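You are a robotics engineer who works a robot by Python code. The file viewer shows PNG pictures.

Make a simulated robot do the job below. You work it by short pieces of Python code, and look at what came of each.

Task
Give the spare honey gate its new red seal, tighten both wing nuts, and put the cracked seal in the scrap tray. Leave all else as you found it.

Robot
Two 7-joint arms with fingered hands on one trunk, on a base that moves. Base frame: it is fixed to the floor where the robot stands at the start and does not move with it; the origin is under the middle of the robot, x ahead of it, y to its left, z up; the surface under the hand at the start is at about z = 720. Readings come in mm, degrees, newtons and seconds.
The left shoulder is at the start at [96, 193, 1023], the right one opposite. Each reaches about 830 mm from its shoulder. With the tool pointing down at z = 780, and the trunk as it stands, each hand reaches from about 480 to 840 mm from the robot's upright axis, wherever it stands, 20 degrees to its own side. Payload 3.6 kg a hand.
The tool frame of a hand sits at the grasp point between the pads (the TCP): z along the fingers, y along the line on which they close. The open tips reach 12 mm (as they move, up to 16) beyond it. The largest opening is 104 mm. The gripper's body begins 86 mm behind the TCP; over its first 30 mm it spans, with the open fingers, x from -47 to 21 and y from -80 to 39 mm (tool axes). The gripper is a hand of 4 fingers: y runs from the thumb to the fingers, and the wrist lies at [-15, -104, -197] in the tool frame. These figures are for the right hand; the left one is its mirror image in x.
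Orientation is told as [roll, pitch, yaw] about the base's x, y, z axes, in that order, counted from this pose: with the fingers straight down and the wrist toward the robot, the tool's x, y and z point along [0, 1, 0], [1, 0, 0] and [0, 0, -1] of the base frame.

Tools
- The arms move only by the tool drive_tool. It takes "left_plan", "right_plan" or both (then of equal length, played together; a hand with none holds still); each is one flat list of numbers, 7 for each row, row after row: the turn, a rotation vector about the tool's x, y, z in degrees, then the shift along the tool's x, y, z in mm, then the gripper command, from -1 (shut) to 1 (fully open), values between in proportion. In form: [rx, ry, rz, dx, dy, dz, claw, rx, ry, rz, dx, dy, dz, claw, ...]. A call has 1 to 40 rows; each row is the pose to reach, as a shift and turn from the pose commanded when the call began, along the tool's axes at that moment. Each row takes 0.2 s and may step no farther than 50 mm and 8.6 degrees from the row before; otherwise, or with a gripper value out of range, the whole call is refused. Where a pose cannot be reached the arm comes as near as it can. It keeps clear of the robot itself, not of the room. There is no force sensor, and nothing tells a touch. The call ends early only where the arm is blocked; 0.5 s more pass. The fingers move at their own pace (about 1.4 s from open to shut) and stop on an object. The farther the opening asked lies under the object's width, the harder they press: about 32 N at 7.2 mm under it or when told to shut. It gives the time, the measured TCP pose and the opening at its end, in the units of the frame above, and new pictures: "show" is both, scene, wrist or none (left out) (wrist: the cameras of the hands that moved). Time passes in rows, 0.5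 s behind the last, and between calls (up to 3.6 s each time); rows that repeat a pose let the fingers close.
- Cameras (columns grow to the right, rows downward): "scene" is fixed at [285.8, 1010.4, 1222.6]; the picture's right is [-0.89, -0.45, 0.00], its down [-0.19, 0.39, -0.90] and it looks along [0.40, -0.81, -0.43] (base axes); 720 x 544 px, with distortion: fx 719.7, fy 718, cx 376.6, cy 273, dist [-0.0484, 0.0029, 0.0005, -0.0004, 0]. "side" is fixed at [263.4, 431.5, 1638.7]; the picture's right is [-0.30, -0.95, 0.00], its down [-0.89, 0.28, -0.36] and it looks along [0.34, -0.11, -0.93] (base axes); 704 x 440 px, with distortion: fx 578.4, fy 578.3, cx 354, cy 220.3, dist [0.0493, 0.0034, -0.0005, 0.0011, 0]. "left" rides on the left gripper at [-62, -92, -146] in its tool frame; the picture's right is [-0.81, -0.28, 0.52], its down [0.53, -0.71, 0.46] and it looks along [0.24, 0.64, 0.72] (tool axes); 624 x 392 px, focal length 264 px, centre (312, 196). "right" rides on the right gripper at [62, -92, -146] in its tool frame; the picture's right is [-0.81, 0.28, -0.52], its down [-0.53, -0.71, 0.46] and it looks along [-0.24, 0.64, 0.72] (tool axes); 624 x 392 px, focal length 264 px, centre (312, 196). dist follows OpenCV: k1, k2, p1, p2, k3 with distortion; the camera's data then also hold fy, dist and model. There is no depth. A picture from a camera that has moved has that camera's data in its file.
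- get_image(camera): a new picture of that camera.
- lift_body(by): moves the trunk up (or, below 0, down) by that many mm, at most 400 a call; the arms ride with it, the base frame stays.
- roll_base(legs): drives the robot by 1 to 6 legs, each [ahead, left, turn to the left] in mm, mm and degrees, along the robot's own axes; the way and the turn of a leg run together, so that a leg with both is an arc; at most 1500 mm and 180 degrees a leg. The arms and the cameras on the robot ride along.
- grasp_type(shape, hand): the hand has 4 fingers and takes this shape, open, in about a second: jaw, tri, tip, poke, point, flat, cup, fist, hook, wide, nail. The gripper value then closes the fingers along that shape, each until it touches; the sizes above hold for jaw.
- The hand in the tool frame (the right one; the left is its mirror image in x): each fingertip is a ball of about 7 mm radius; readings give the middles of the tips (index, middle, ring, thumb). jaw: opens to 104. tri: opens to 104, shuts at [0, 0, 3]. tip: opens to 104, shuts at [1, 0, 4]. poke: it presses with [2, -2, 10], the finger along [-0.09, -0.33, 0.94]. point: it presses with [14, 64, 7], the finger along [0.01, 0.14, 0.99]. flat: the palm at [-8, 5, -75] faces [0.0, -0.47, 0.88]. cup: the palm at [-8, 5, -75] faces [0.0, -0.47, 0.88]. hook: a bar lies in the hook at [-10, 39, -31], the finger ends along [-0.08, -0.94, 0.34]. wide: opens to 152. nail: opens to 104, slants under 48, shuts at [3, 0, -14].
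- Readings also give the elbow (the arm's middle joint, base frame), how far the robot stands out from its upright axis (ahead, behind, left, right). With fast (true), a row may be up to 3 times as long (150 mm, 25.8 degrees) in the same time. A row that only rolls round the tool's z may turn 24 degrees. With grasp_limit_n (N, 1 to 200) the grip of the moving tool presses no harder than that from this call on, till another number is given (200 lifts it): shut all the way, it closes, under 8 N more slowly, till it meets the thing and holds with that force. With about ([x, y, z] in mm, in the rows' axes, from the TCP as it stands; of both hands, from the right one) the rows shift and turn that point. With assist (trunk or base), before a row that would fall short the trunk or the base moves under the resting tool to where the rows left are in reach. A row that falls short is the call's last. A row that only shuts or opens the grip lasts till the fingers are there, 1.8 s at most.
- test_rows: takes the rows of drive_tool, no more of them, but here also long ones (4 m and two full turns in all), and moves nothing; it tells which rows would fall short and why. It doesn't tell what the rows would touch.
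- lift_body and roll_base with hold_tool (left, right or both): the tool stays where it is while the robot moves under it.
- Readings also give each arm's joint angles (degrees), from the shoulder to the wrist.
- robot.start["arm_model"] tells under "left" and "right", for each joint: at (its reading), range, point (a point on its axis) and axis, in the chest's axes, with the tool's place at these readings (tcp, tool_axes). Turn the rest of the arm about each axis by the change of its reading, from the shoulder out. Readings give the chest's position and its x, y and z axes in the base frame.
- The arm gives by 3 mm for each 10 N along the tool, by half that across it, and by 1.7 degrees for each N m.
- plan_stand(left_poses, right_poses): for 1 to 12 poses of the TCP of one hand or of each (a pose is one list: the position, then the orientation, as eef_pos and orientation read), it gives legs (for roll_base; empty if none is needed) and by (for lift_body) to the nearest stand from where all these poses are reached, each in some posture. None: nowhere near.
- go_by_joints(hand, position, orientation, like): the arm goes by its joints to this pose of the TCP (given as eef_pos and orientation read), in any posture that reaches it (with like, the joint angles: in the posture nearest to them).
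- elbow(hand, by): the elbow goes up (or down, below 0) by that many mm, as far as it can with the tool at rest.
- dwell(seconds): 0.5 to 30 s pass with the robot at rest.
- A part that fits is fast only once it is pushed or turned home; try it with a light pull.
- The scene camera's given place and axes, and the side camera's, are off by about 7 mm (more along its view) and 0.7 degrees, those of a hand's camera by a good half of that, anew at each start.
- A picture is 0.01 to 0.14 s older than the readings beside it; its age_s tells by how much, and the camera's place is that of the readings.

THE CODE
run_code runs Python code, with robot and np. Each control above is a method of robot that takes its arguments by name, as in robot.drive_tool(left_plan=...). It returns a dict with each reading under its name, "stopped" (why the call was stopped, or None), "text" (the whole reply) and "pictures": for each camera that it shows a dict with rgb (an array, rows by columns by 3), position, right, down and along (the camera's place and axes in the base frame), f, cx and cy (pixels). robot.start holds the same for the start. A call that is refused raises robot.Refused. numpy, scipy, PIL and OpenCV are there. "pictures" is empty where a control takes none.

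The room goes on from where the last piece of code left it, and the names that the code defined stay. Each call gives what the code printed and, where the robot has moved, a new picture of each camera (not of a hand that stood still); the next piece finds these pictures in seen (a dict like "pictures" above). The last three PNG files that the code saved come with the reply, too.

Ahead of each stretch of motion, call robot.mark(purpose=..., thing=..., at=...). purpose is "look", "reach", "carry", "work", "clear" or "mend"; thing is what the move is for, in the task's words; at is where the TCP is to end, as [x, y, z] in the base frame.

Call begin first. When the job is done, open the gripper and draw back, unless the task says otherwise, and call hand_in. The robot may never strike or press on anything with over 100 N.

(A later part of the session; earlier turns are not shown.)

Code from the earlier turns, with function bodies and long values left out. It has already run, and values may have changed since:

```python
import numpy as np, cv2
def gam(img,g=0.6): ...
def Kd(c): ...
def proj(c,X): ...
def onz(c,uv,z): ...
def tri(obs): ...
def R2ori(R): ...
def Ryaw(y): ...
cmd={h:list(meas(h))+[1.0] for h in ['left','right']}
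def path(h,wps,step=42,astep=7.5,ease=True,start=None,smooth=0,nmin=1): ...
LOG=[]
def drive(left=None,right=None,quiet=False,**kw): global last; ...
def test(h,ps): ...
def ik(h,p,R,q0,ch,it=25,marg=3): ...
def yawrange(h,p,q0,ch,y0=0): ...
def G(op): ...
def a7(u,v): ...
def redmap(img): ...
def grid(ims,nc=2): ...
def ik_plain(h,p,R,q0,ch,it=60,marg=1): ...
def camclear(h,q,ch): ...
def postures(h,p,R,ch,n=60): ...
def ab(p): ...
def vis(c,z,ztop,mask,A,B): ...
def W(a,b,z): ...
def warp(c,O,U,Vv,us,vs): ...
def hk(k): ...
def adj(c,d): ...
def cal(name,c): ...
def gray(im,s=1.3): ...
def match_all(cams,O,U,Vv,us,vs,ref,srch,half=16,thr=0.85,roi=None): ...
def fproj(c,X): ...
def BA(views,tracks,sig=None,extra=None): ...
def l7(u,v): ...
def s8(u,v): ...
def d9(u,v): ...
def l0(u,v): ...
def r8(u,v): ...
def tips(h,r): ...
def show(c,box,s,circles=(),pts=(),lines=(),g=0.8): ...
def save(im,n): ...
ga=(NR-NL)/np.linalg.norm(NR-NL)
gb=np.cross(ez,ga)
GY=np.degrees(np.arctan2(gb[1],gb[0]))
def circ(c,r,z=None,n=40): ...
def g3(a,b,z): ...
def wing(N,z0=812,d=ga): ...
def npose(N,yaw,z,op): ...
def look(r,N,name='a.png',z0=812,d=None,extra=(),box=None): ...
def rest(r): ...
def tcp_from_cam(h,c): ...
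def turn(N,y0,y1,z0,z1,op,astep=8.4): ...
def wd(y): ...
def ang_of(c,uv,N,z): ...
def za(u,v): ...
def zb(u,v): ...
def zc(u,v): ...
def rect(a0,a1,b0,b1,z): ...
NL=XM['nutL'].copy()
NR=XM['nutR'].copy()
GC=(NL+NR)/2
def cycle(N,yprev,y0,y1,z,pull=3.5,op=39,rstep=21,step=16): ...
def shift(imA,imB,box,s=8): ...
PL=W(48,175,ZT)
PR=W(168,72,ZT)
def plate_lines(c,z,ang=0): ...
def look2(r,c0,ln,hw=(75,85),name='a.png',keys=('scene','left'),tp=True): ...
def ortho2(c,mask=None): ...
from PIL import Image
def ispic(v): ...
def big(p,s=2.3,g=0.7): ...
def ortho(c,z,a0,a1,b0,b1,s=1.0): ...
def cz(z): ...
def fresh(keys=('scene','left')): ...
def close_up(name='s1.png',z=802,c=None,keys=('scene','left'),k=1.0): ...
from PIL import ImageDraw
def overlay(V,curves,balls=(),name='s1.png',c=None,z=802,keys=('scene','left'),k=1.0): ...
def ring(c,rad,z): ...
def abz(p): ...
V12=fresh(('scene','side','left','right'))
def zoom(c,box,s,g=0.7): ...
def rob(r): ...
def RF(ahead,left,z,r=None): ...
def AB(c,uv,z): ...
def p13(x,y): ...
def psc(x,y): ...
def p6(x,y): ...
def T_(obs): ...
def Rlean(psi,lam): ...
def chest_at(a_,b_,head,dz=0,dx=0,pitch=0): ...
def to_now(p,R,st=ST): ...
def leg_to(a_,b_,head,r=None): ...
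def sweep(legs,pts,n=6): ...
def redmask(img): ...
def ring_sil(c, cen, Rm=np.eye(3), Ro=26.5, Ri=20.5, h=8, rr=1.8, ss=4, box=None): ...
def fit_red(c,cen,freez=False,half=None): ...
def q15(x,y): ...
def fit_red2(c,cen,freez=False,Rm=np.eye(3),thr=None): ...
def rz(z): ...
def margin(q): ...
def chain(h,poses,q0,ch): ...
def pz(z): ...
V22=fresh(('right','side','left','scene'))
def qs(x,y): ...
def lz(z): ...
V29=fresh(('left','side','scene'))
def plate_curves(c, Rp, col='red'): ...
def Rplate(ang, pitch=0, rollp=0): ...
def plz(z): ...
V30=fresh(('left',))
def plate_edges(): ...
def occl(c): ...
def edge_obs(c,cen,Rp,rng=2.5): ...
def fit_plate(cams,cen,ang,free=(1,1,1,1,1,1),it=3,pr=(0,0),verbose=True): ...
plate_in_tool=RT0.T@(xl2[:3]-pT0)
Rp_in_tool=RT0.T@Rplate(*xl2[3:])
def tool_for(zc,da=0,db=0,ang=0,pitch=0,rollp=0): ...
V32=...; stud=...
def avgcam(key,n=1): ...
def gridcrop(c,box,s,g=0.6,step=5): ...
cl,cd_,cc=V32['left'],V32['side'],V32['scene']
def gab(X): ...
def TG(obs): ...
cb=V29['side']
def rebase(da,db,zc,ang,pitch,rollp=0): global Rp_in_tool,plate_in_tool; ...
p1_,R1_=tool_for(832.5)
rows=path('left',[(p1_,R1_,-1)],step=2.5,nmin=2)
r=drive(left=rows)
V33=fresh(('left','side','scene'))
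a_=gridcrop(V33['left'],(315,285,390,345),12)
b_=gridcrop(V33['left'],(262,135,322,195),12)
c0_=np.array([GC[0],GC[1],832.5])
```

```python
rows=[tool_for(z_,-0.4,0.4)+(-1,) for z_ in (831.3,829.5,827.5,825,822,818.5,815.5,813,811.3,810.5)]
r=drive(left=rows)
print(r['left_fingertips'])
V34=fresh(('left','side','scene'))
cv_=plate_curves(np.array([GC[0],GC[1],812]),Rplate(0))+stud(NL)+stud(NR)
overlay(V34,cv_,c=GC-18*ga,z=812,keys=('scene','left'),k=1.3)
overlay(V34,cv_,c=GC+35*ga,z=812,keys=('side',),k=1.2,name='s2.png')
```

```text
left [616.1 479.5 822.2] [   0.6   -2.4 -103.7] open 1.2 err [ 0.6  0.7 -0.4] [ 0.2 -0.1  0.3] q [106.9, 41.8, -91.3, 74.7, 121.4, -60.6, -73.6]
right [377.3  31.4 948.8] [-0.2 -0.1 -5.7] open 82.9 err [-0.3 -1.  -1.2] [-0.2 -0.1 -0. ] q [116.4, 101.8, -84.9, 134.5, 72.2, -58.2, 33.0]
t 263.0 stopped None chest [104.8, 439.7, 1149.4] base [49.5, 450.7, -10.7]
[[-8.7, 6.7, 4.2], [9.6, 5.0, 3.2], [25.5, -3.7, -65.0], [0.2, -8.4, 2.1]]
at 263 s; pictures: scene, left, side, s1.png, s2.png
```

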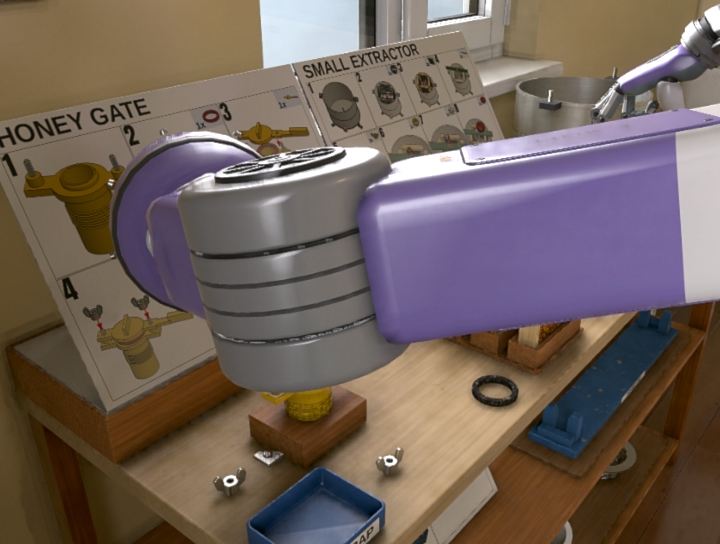

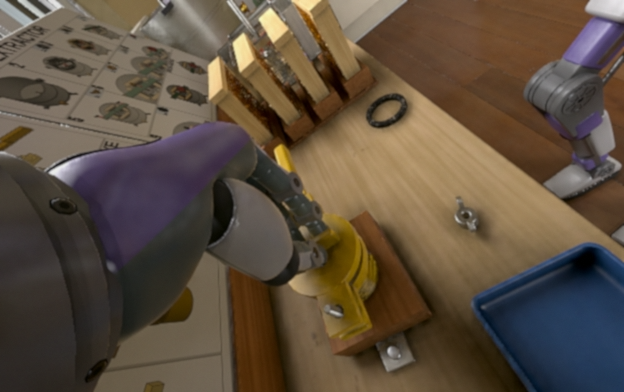

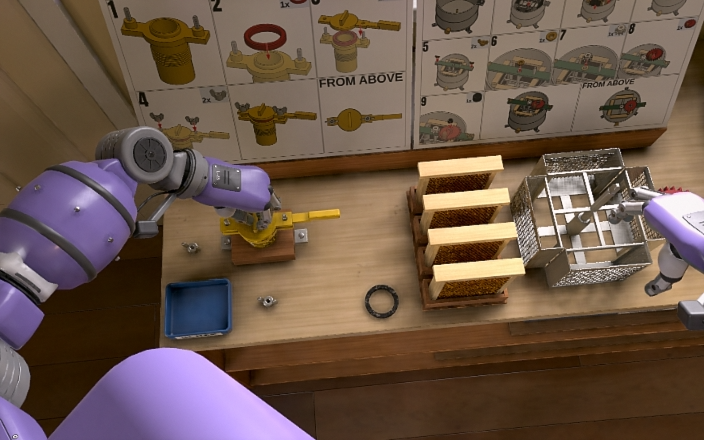

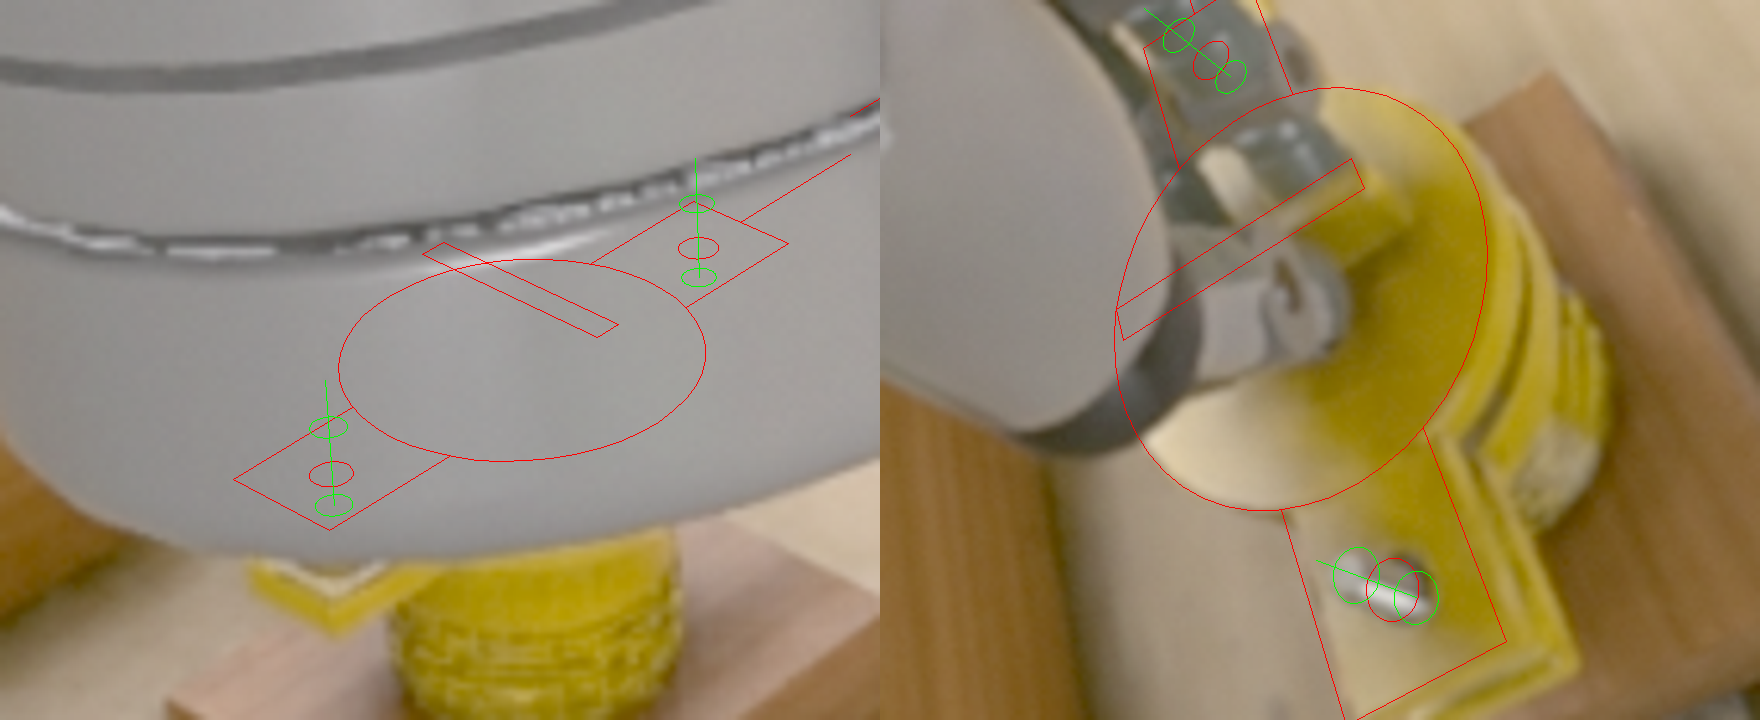

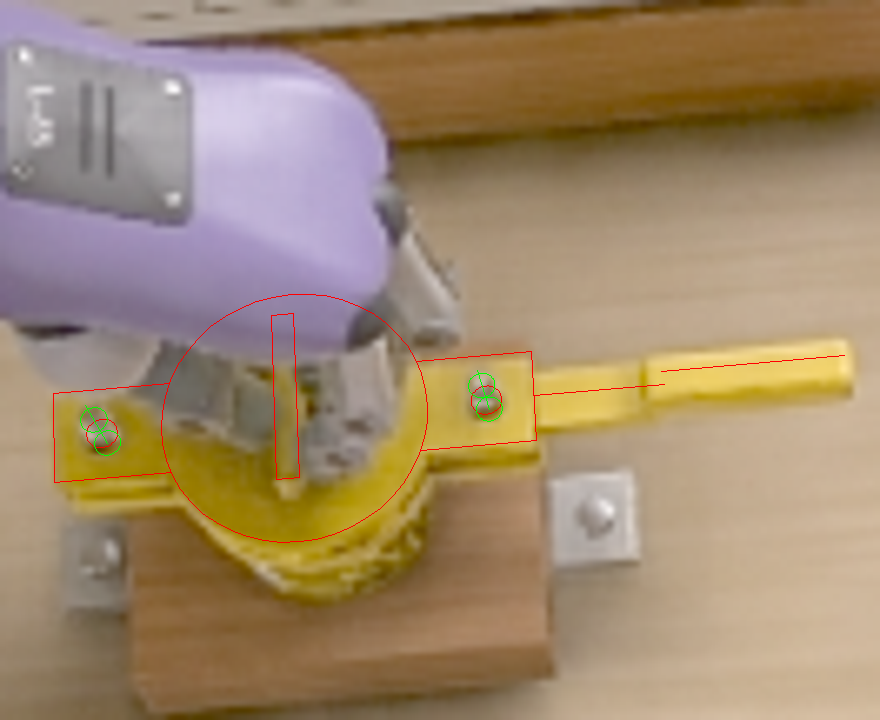

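```python
def nut_curves(c,ang,col='red',Rn=None):
    # c: centre of the hub's bottom face; ang: wings to the gate axis
    Rn=Rplate(ang) if Rn is None else Rn
    t=np.linspace(0,2*np.pi,33); f=lambda X:np.array(X,float)@Rn.T+c
    cir=lambda rad,z:np.stack([rad*np.cos(t),rad*np.sin(t),z+0*t],1)
    out=[cir(8,0),cir(8,12),cir(3.2,12)]
    for s in (-1,1): out.append([(8*s,0,2),(16*s,0,10),(17*s,0,19),(14*s,0,22),(10*s,0,20),(7*s,0,12)])
    return [(f(X),col) for X in out]
print(gab(PL),gab(PR),np.round(ab(PL)),np.round(ab(PR)))
PLn=W(48,173.5,723.5); PRn=W(168,72,723.5)
VV={'scene':V34['scene'],'side':V12['side'],'left':V34['left'],'right':V22['right']}
overlay(VV,nut_curves(PLn,-10),c=PLn,z=732,keys=('scene','side'),k=0.45,name='s1.png')
overlay(VV,nut_curves(PRn,-10),c=PRn,z=732,keys=('scene','side'),k=0.45,name='s2.png')
ims=[]
for k in (19,20,21,30,31):
    ims.append(np.array(Image.fromarray(gam(LOG[k]['pictures']['left']['rgb'],0.6)).crop((275,205,355,295)).resize((360,405),Image.BICUBIC)))
    print(k,LOG[k]['left_opening'],LOG[k]['left_fingertips'],LOG[k]['left_eef_pos'],LOG[k]['left_orientation'])
Image.fromarray(np.hstack(ims)).save('s3.png')
```

```text
[-117.5   -4.1  723.5] [   2.4 -107.2  723.5] [ 48. 175. 724.] [168.  72. 724.]
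19 39.2 [[-8.9, 27.1, 3.8], [9.6, 26.0, 3.5], [24.8, -6.3, -55.7], [0.7, -26.9, 3.2]] [628.1, 520.9, 827.4] [0.5, -0.7, -124.3]
20 6.4 [[-8.4, 9.2, 3.9], [9.4, 9.9, 4.9], [24.1, -5.2, -64.5], [-0.9, -13.0, 4.5]] [628.2, 522.3, 830.9] [0.0, 0.1, 72.7]
21 6.8 [[-8.6, 7.1, 1.9], [7.9, 7.9, 4.2], [24.1, -5.2, -64.5], [0.3, -12.4, 1.7]] [637.4, 596.3, 734.4] [0.0, -0.2, -12.5]
30 7.1 [[-8.3, 7.6, 4.5], [7.7, 8.5, 3.4], [24.9, -5.3, -66.7], [-1.3, -13.3, 1.8]] [609.0, 436.7, 831.4] [-0.2, -0.1, 67.6]
31 7.2 [[-8.3, 7.6, 4.5], [7.7, 8.5, 3.4], [26.4, -4.2, -66.6], [-1.3, -13.3, 1.8]] [513.1, 499.9, 734.5] [0.1, 0.0, -12.3]
at 263 s; pictures: s1.png, s2.png, s3.png
```

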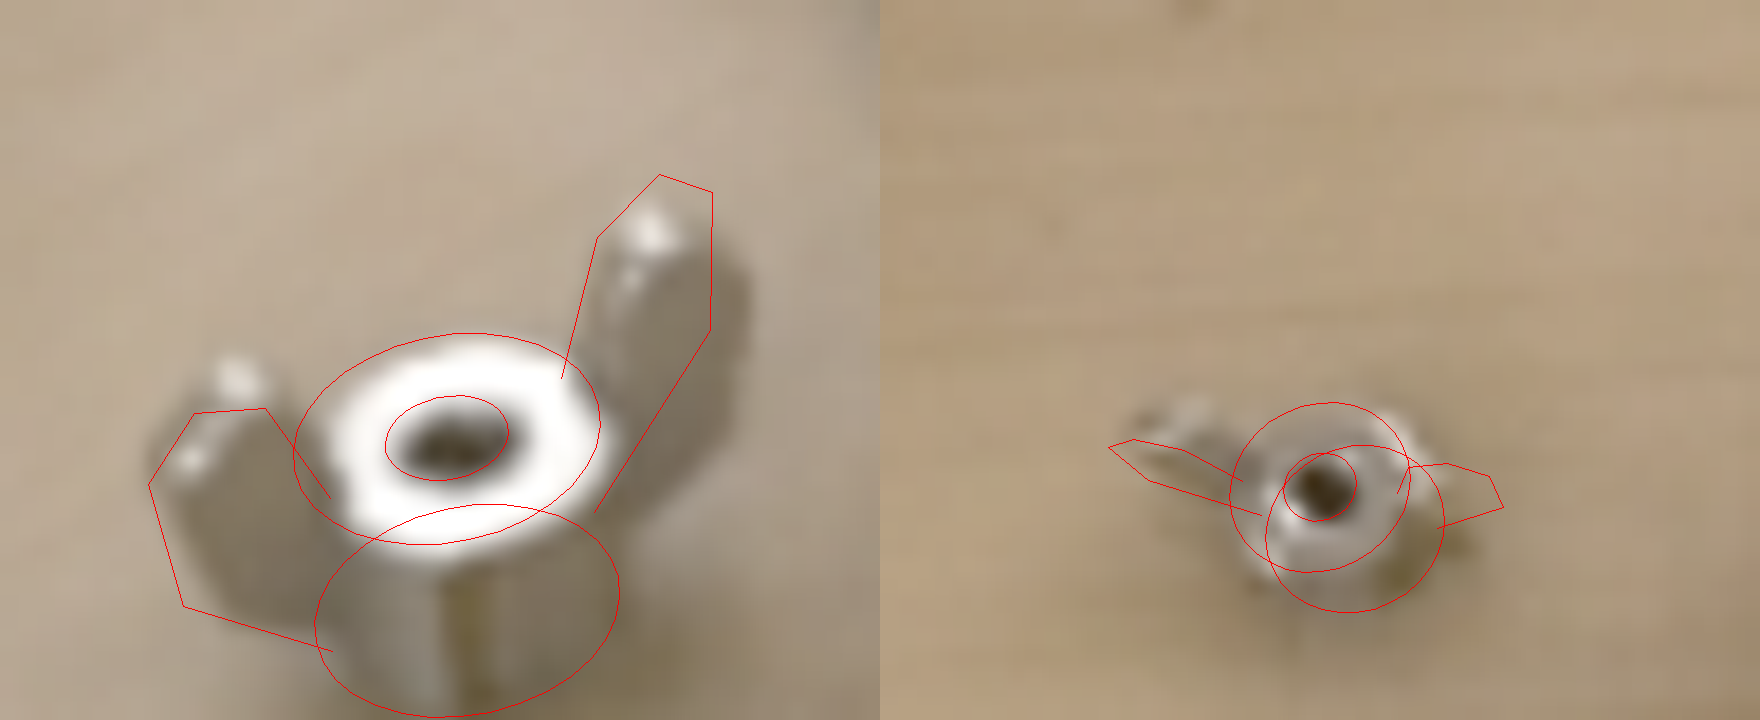

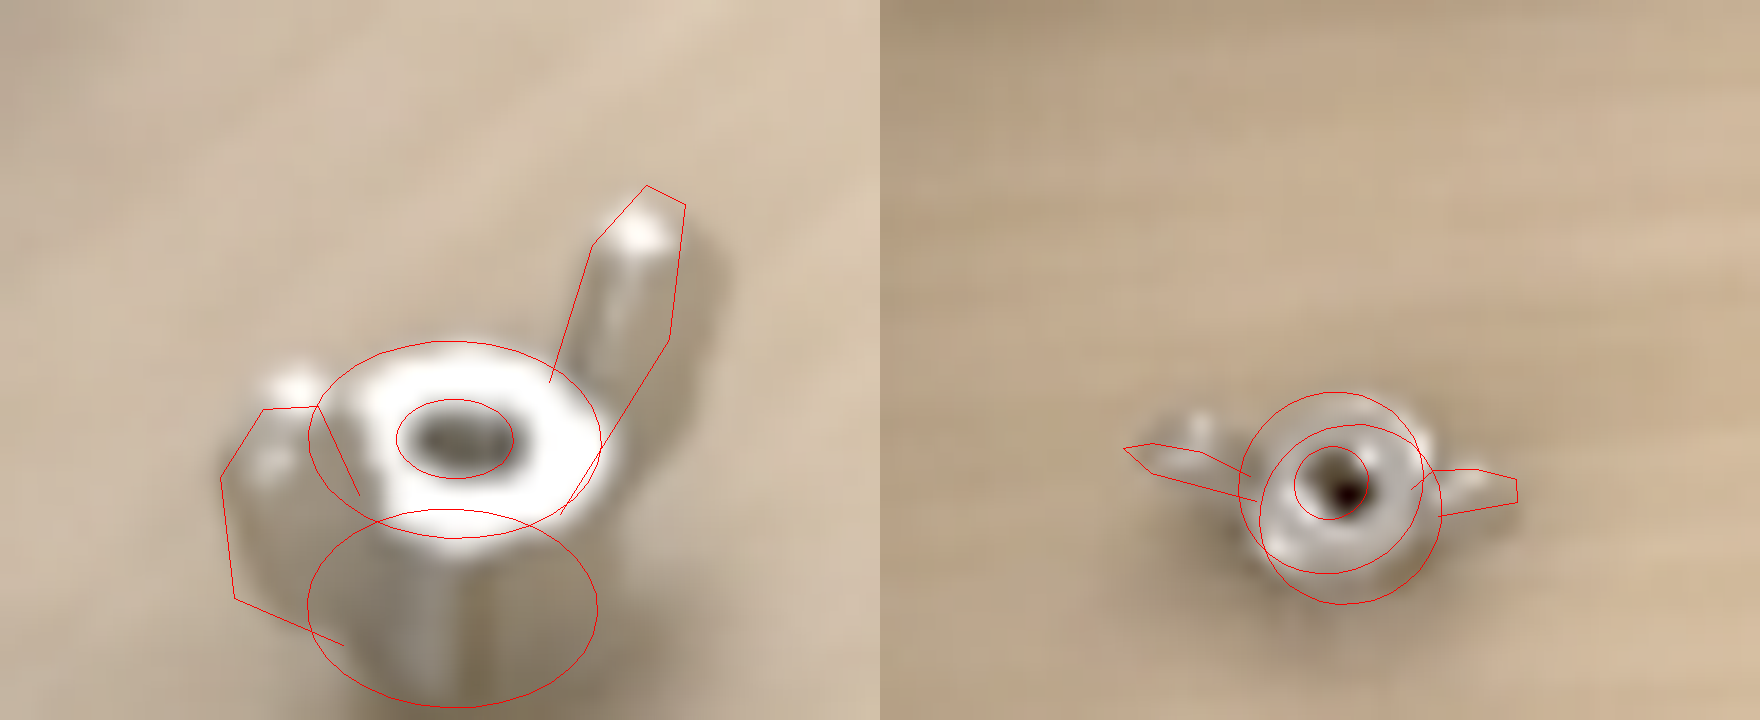

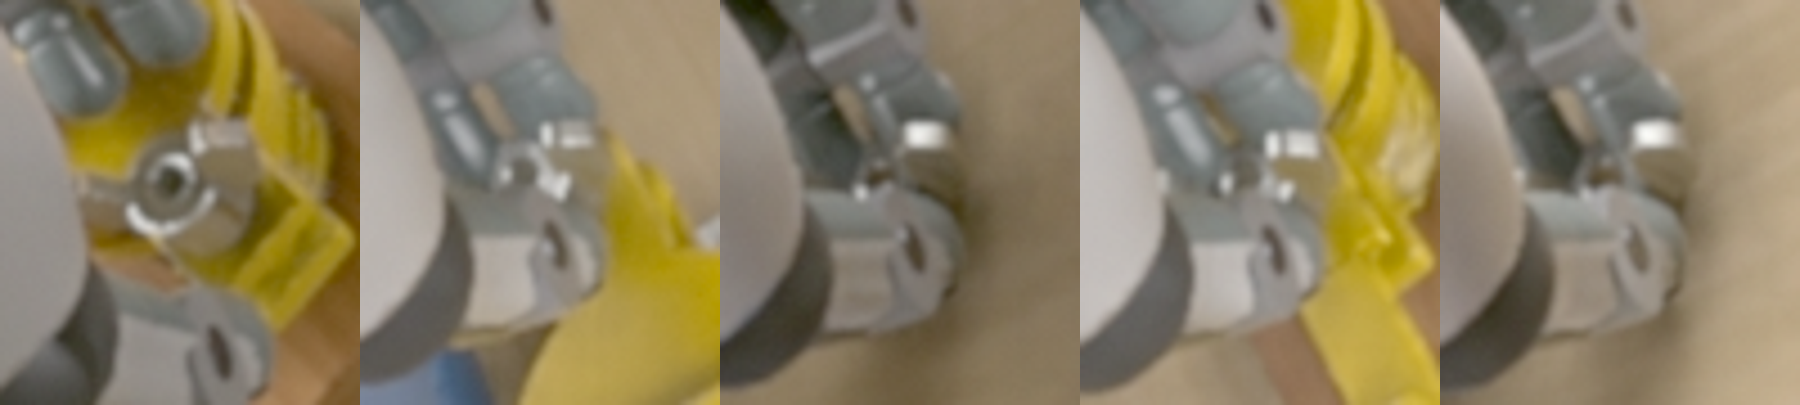

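```python
robot.mark(purpose='work',thing='gate plate',at=[616,479,819])
pA,RA=tool_for(806.5,-0.4,0.4)
pB=tool_for(811.5,-0.4,0.4)[0]
r=drive(left=[(0.5*(pA+cmd['left'][0]),RA,-1),(pA,RA,-1)])
PLn=W(48,173,723.5); RNL=Ryaw(GY-17)
def nz(P_,R_,z): return np.array([P_[0],P_[1],z])+1.0*np.r_[R_[:2,1],0]
robot.mark(purpose='reach',thing='left wing nut',at=nz(PLn,RNL,735.5).round(1).tolist())
rows=[(pB,RA,-1),(pB,RA,G(22))]
rows+=path('left',[(pB+[0,0,30],Ryaw(GY-88),G(28)),(W(70,170,845),Ryaw(GY-40),G(34)),(nz(PLn,RNL,790),RNL,G(34)),(nz(PLn,RNL,756),RNL,G(34))],step=32,astep=8,smooth=15,start=list(rows[-1]))
print(len(rows),test('left',rows))
for p,R_,_ in rows: print(abz(p),end=' ')
r=drive(left=rows)
V35=fresh(('left','side','scene'))
overlay(V35,nut_curves(PLn,-17),c=PLn,z=735,keys=('scene','left'),k=0.7,name='s1.png')
cv_=plate_curves(np.array([GC[0],GC[1],812]),Rplate(0))
overlay(V35,cv_,c=GC+20*ga,z=812,keys=('scene','side'),k=1.3,name='s2.png')
```

```text
left [616.1 479.3 822. ] [   0.7   -2.5 -103.7] open 1.2 err [0.6 0.5 3.4] [ 0.1 -0.2  0.3] q [106.8, 41.8, -91.2, 74.6, 121.3, -60.5, -73.6]
right [377.   31.4 948.9] [-0.2 -0.1 -5.7] open 82.9 err [-0.6 -1.  -1.1] [-0.2 -0.1 -0. ] q [116.4, 101.8, -85.0, 134.5, 72.2, -58.2, 33.0]
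t 263.5 stopped None chest [104.4, 439.8, 1149.4] base [49.5, 450.7, -10.7]
15 every row is in reach
[166. 177. 824.] [166. 177. 824.] [166. 177. 839.] [156. 176. 848.] [142. 175. 848.] [128. 174. 848.] [114. 173. 845.] [103. 173. 836.] [ 91. 173. 831.] [ 78. 172. 826.] [ 66. 172. 819.] [ 56. 172. 806.] [ 50. 173. 786.] [ 48. 174. 767.] [ 48. 174. 756.] left [639.1 595.2 755.4] [  0.1  -0.1 -29.4] open 33.6 err [ 0.7  0.9 -0.6] [ 0.  -0.1  0. ] q [107.0, 60.2, -106.7, 98.4, 50.6, -31.4, 43.2]
right [377.4  31.3 948.8] [-0.2  0.  -5.7] open 82.9 err [-0.2 -1.1 -1.2] [-0.2  0.  -0. ] q [116.6, 101.8, -84.6, 134.6, 72.6, -58.5, 32.9]
t 267.7 stopped None chest [106.6, 439.2, 1147.4] base [49.5, 450.6, -10.7]
at 268 s; pictures: scene, left, side, s1.png, s2.png
```

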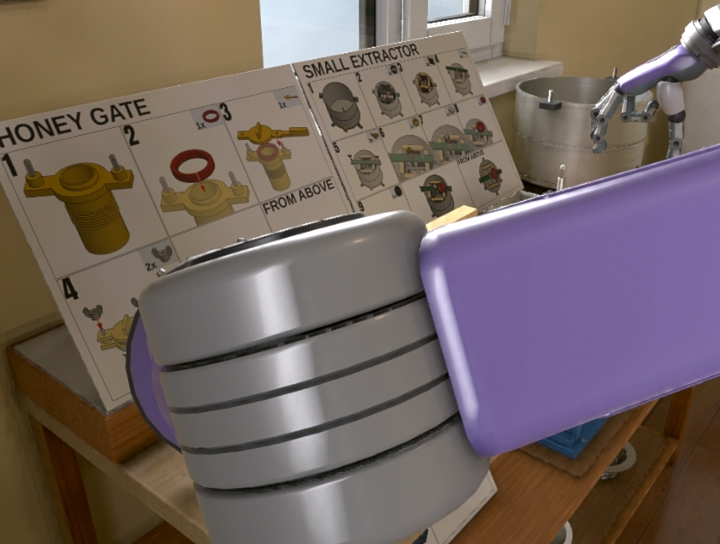

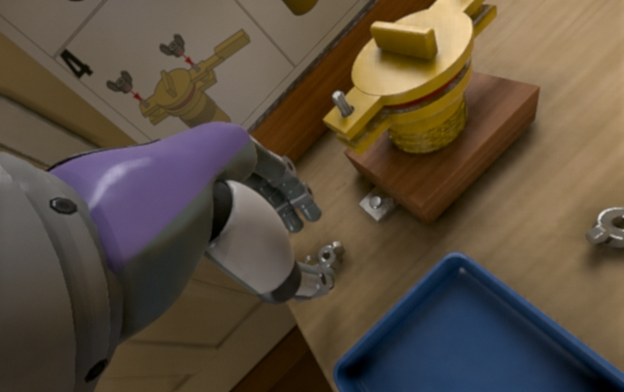

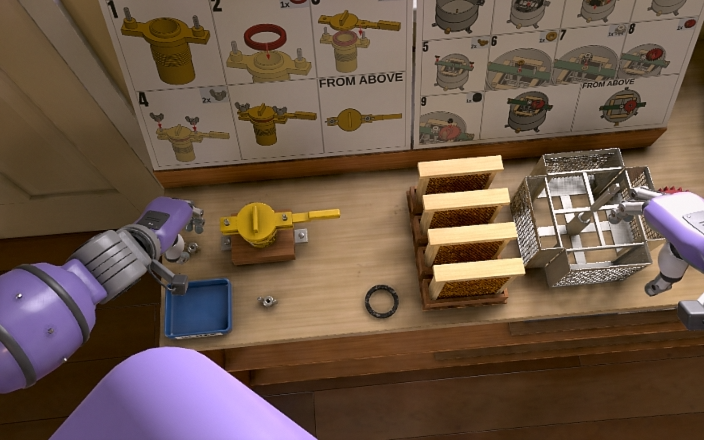

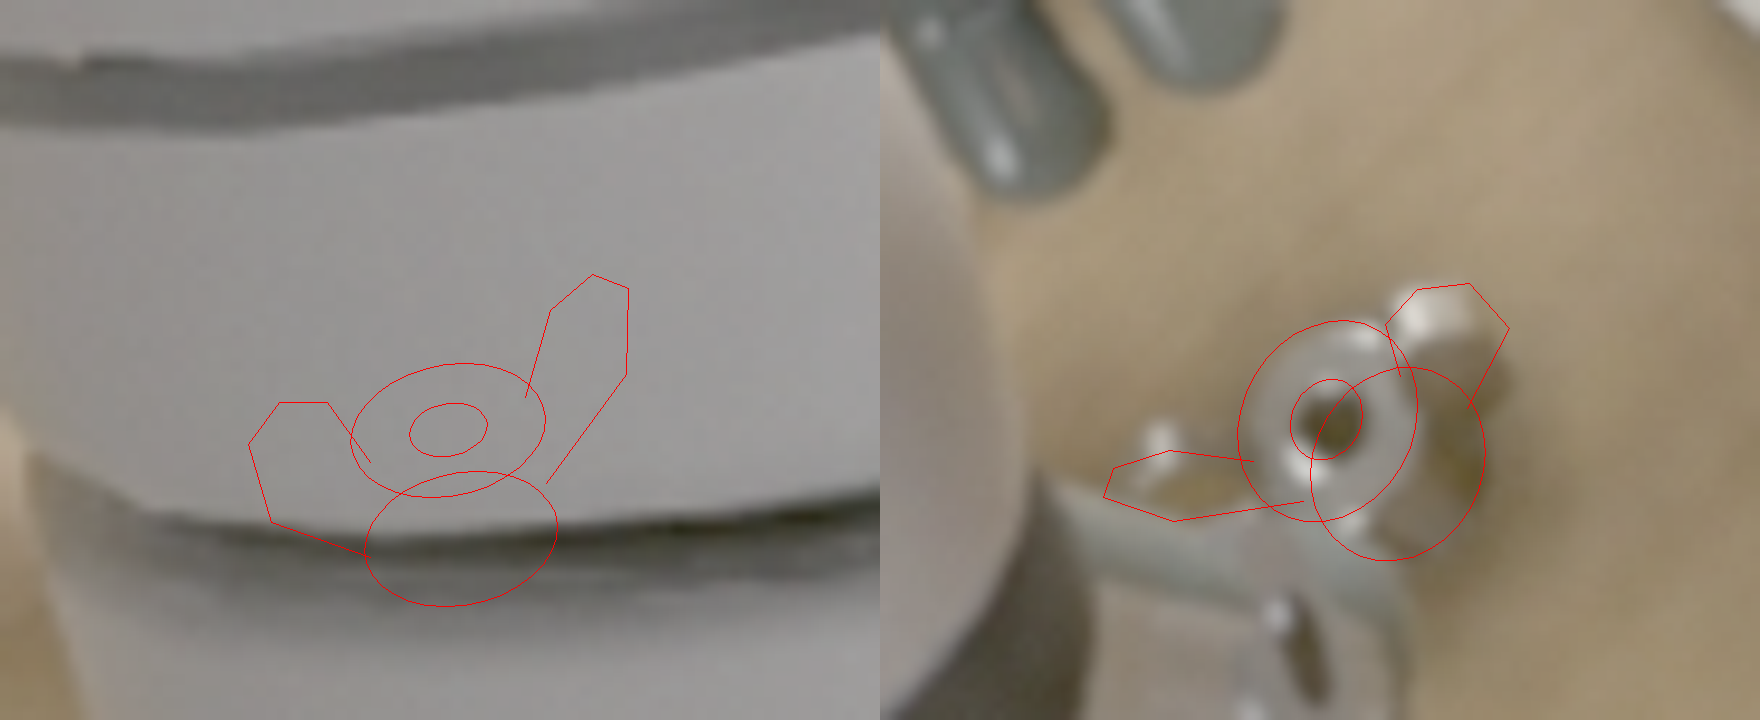

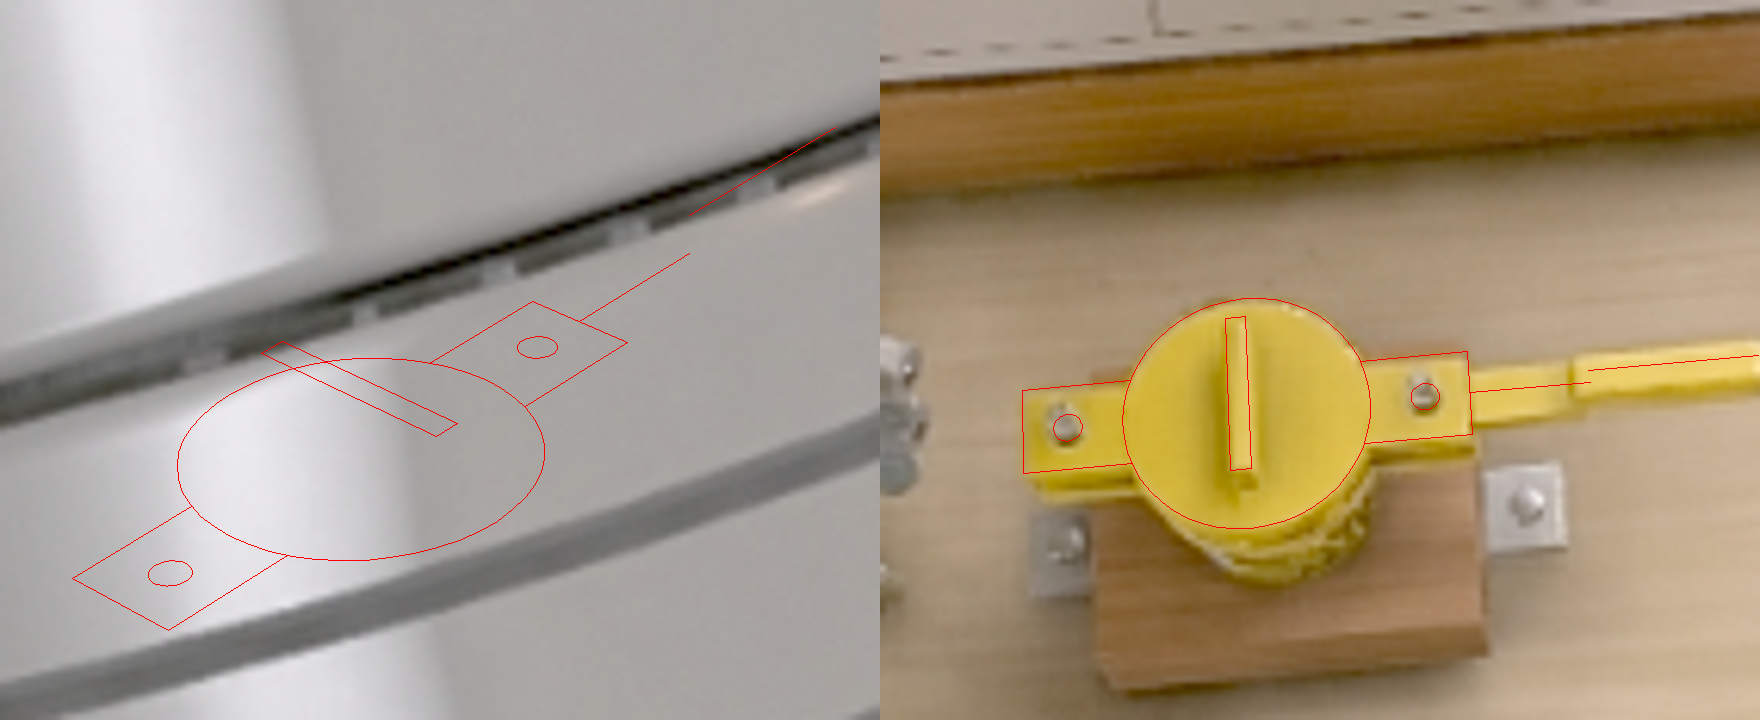

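```python
PLn=PLn+0.2*ga-0.2*gb; RNL=Ryaw(GY-19)
rows=[(nz(PLn,RNL,z_),RNL,G(28)) for z_ in (749,741.5,737,735.8)]+[(nz(PLn,RNL,735.8),RNL,-1),(nz(PLn,RNL,735.8),RNL,-1)]
r=drive(left=rows,grasp_limit_n=12)
print(r['left_fingertips'])
V36=fresh(('left','side'))
overlay(V36,nut_curves(PLn,-19),c=PLn,z=735,keys=('side','left'),k=0.6,name='s1.png')
for y0_,y1_ in ((85,-110),(75,-120),(65,-130)):
    rows=path('left',[(nz(PLn,RNL,790),RNL,-1),(W(75,172,850),Ryaw(GY+20),-1),(np.r_[NL[:2],845],Ryaw(GY+y0_),-1),(np.r_[NL[:2],826],Ryaw(GY+y0_),-1)],step=45,astep=8.4)
    rows+=[(np.r_[NL[:2],826],Ryaw(GY+y),-1) for y in np.linspace(y0_,y1_,11)[1:]]
    print(y0_,y1_,len(rows),test('left',rows))
```

```text
left [638.2 594.9 734.1] [  0.   -0.2 -31.3] open 6.7 err [ 0.1  0.8 -1.7] [-0.1 -0.2  0.1] q [105.1, 58.3, -108.7, 94.8, 50.0, -27.0, 42.0]
right [377.3  31.3 948.8] [-0.2 -0.1 -5.7] open 82.9 err [-0.3 -1.1 -1.2] [-0.2 -0.1 -0. ] q [116.3, 101.8, -85.1, 134.5, 72.0, -58.1, 33.1]
t 270.0 stopped None chest [106.9, 440.4, 1149.6] base [49.5, 450.6, -10.7]
[[-8.4, 9.5, 3.8], [9.2, 11.2, 3.9], [25.1, -6.9, -58.9], [1.5, -12.0, 3.1]]
85 -110 26 every row is in reach
75 -120 25 every row is in reach
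65 -130 23 every row is in reach
at 270 s; pictures: scene, left, side, s1.png
```

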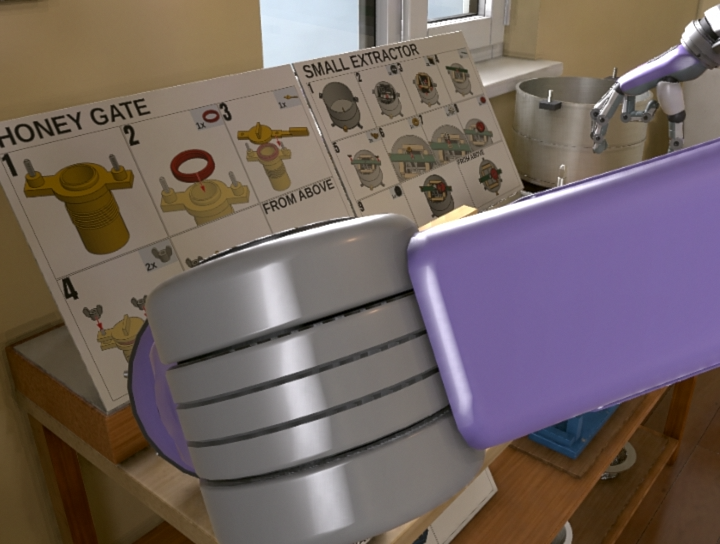

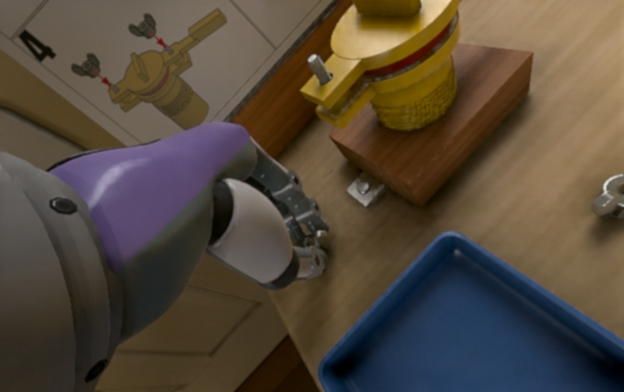

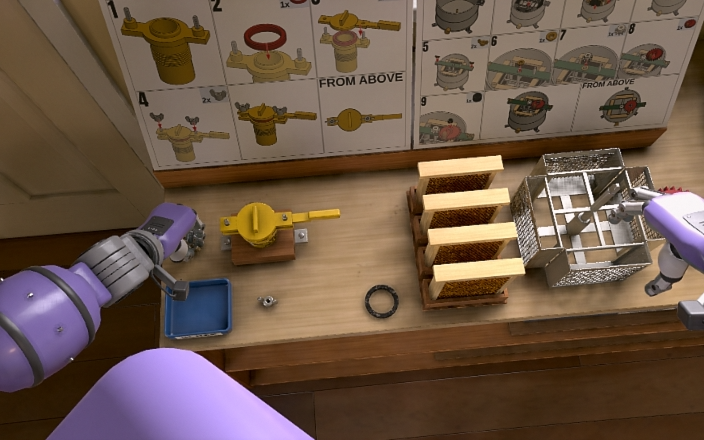

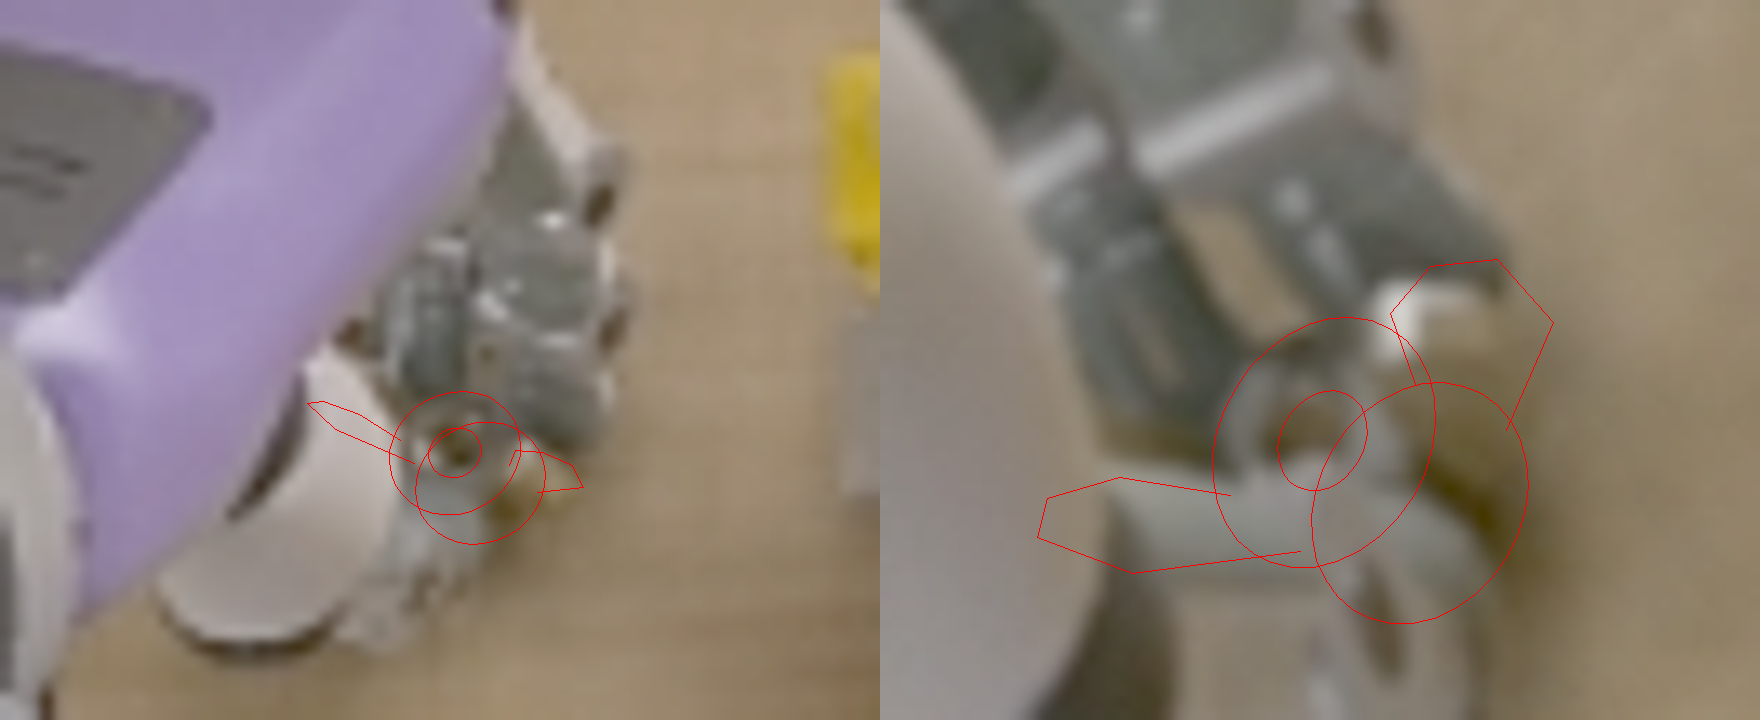

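```python
def over(N,yaw,z,off=(0,0.7)):
    R_=Ryaw(GY+yaw); return (np.r_[N[:2],z]+np.r_[(R_@np.array([off[0],off[1],0.]))[:2],0],R_)
robot.mark(purpose='carry',thing='left wing nut',at=np.r_[NL[:2],828].round(1).tolist())
rows=[(nz(PLn,RNL,741),RNL,-1)]+path('left',[(nz(PLn,RNL,800),RNL,-1),(W(75,175,850),Ryaw(GY-17),-1),over(NL,-15,850)+(-1,),over(NL,-15,842)+(-1,)],step=28,smooth=12,start=[nz(PLn,RNL,741),RNL,-1])+[over(NL,-15,840.5)+(-1,)]
for p,R_,_ in rows: print(abz(p),end=' ')
r=drive(left=rows)
print(r['left_fingertips'])
V37=fresh(('left','side','scene'))
stud=lambda N:[(ring(N,3,z_),'lime') for z_ in (812,821)]+[(np.array([[N[0],N[1],812],[N[0],N[1],824.]]),'lime')]
overlay(V37,nut_curves(np.r_[NL[:2],828.2],-15)+stud(NL),c=NL,z=830,keys=('side','left'),k=0.55,name='s1.png')
overlay(V37,nut_curves(np.r_[NL[:2],828.2],-15)+stud(NL),c=NL,z=825,keys=('scene',),k=0.55,name='s2.png')
```

```text
[ 48. 174. 741.] [ 48. 174. 754.] [ 50. 174. 779.] [ 58. 174. 803.] [ 71. 175. 818.] [ 82. 176. 838.] [100. 177. 849.] [119. 179. 848.] [122. 180. 842.] [122. 180. 840.] left [627.9 522.3 838.7] [  0.    0.  -27.5] open 7.1 err [-0.3  0.9 -1.8] [ 0.   0.  -0.1] q [116.6, 55.2, -104.1, 108.7, 52.1, -47.9, 53.4]
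right [377.4  31.4 948.8] [-0.2  0.  -5.7] open 82.9 err [-0.2 -1.  -1.2] [-0.2  0.  -0. ] q [116.7, 101.8, -84.5, 134.6, 72.6, -58.6, 32.8]
t 272.5 stopped None chest [106.3, 438.2, 1146.4] base [49.5, 450.6, -10.7]
[[-8.4, 9.5, 3.8], [9.2, 11.2, 3.9], [25.1, -5.1, -66.5], [-0.4, -11.9, 2.5]]
at 273 s; pictures: scene, left, side, s1.png, s2.png
```

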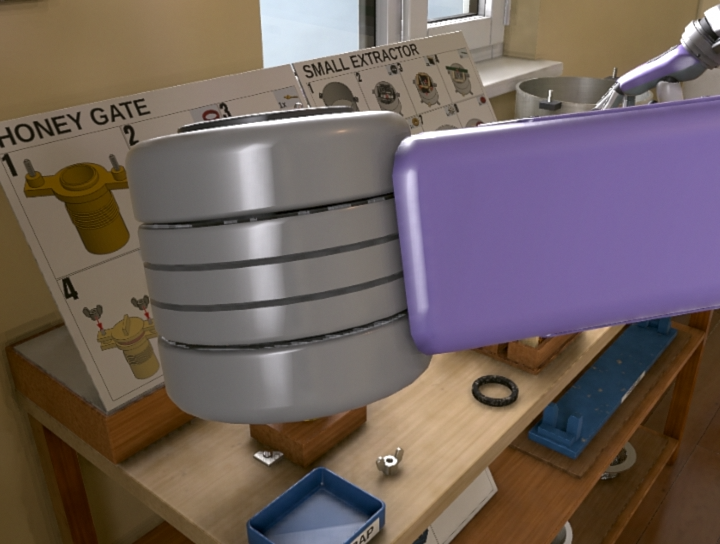

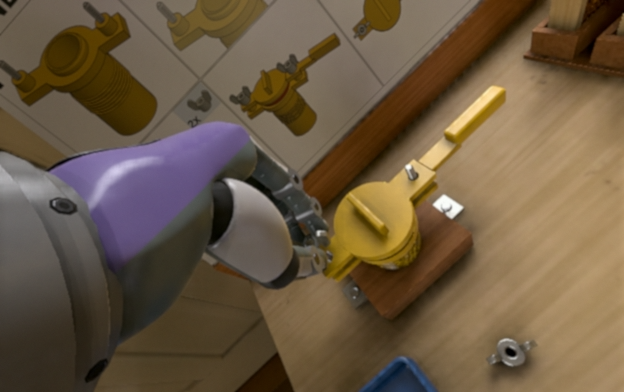

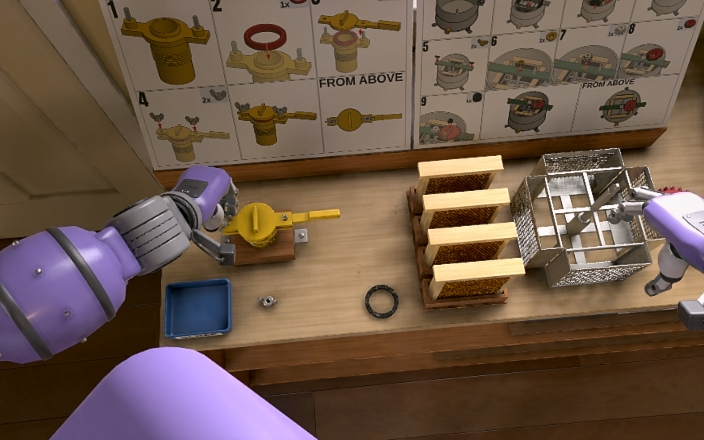

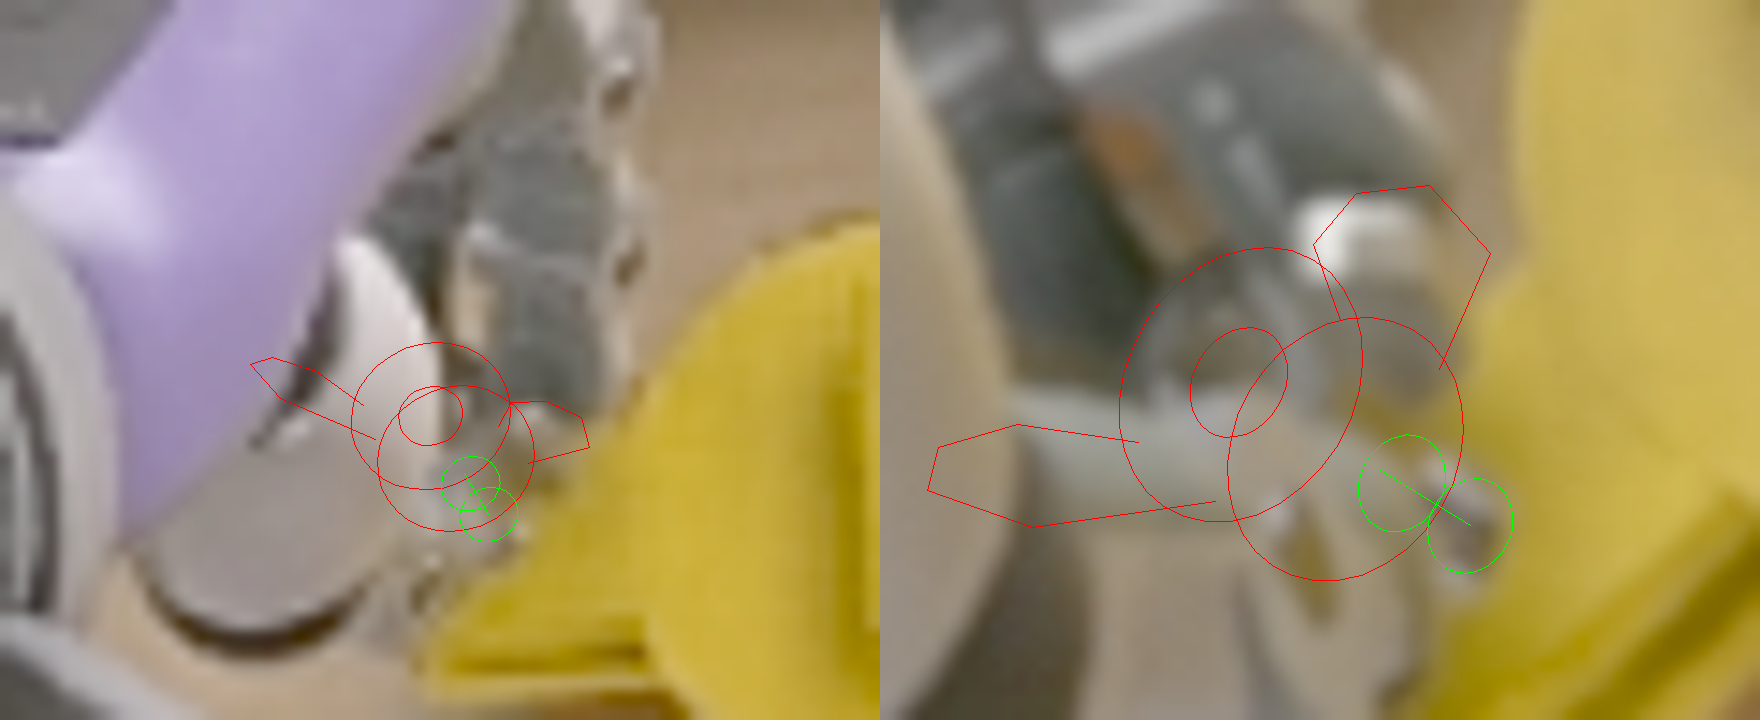

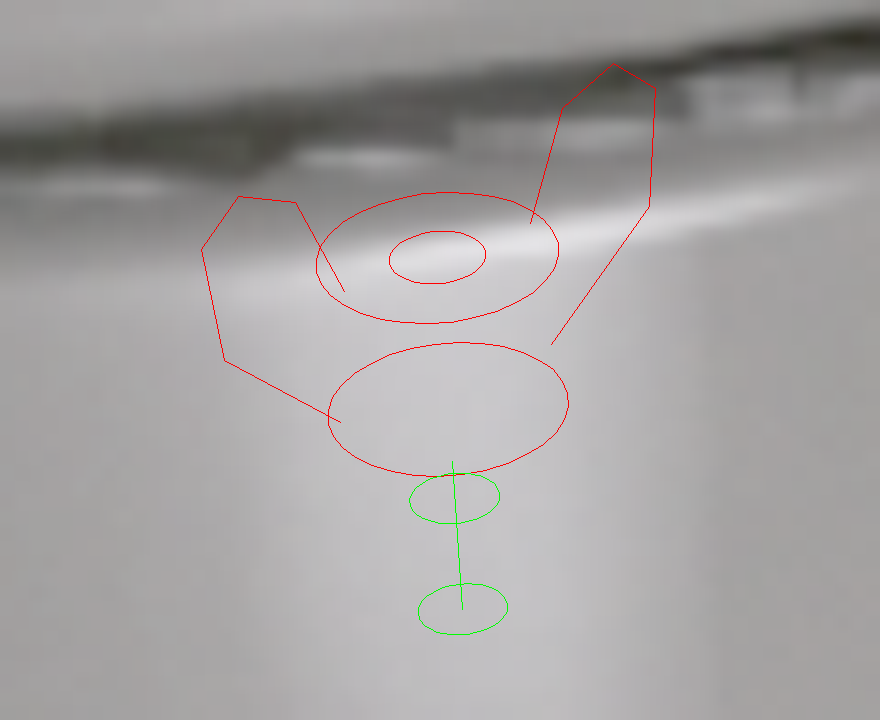

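```python
ims=[]
for c_ in (V36['left'],V37['left'],LOG[18]['pictures']['left'],LOG[20]['pictures']['left'],LOG[29]['pictures']['left'],LOG[19]['pictures']['left']):
    im=gridcrop(c_,(285,215,345,275),10); d=ImageDraw.Draw(im)
    ims.append(np.array(im))
Image.fromarray(np.vstack([np.hstack(ims[:3]),np.hstack(ims[3:])])).save('s1.png')
for k in (18,20,29,19): print(k,LOG[k]['left_opening'],LOG[k]['left_eef_pos'],LOG[k]['left_orientation'],LOG[k]['left_fingertips'])
# where a point given in the tool frame falls in the left picture
cl=V37['left']; raw=robot.get_image(camera='left')['pictures']['left']
Rc=np.stack([raw['right'],raw['down'],raw['along']],1)
Rct=np.array([[-0.81,-0.28,0.52],[0.53,-0.71,0.46],[0.24,0.64,0.72]]).T
Rt_=cmd['left'][1]; pt_=np.array(raw['position'])-Rt_@np.array([-62,-92,-146.])
print('tcp by camera reading',gab(pt_),'cmd',gab(cmd['left'][0]))
for q in ((0,0,0),(0,-1,0),(1,0,0),(0,0,1),(0,0,12)): print(q,np.round(proj(cl,pt_+Rt_@np.array(q,float)),1))
print('stud base',np.round(proj(cl,np.r_[NL[:2],812]),1),'right stud',np.round(proj(cl,np.array([np.r_[NR[:2],812],np.r_[NR[:2],823]])),1))
overlay(V37,plate_curves(np.array([GC[0],GC[1],812]),Rplate(0))+stud(NL)+stud(NR),c=GC,z=815,keys=('left',),k=1.2,name='s2.png')
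```

```text
18 7.3 [628.7, 522.2, 826.8] [0.0, 0.0, 63.5] [[-7.8, 7.8, 3.3], [9.7, 10.0, 3.3], [27.1, -3.9, -66.3], [0.1, -11.7, 2.9]]
20 6.4 [628.2, 522.3, 830.9] [0.0, 0.1, 72.7] [[-8.4, 9.2, 3.9], [9.4, 9.9, 4.9], [24.1, -5.2, -64.5], [-0.9, -13.0, 4.5]]
29 8.6 [609.5, 436.6, 827.5] [-0.3, -0.1, 67.7] [[-9.4, 9.4, 3.3], [9.1, 9.4, 4.1], [24.5, -3.5, -65.9], [-0.2, -12.6, 3.5]]
19 39.2 [628.1, 520.9, 827.4] [0.5, -0.7, -124.3] [[-8.9, 27.1, 3.8], [9.6, 26.0, 3.5], [24.8, -6.3, -55.7], [0.7, -26.9, 3.2]]
tcp by camera reading [-43.9   1.4 839.3] cmd [-43.8   0.6 840.5]
(0, 0, 0) [[310.5 243.7]]
(0, -1, 0) [[310.9 244.9]]
(1, 0, 0) [[309.3 244.4]]
(0, 0, 1) [[311.2 244.1]]
(0, 0, 12) [[319. 249.]]
stud base [[329.8 256.5]] right stud [[414.4 175.6]
 [410.9 167.8]]
at 273 s; pictures: s1.png, s2.png
```

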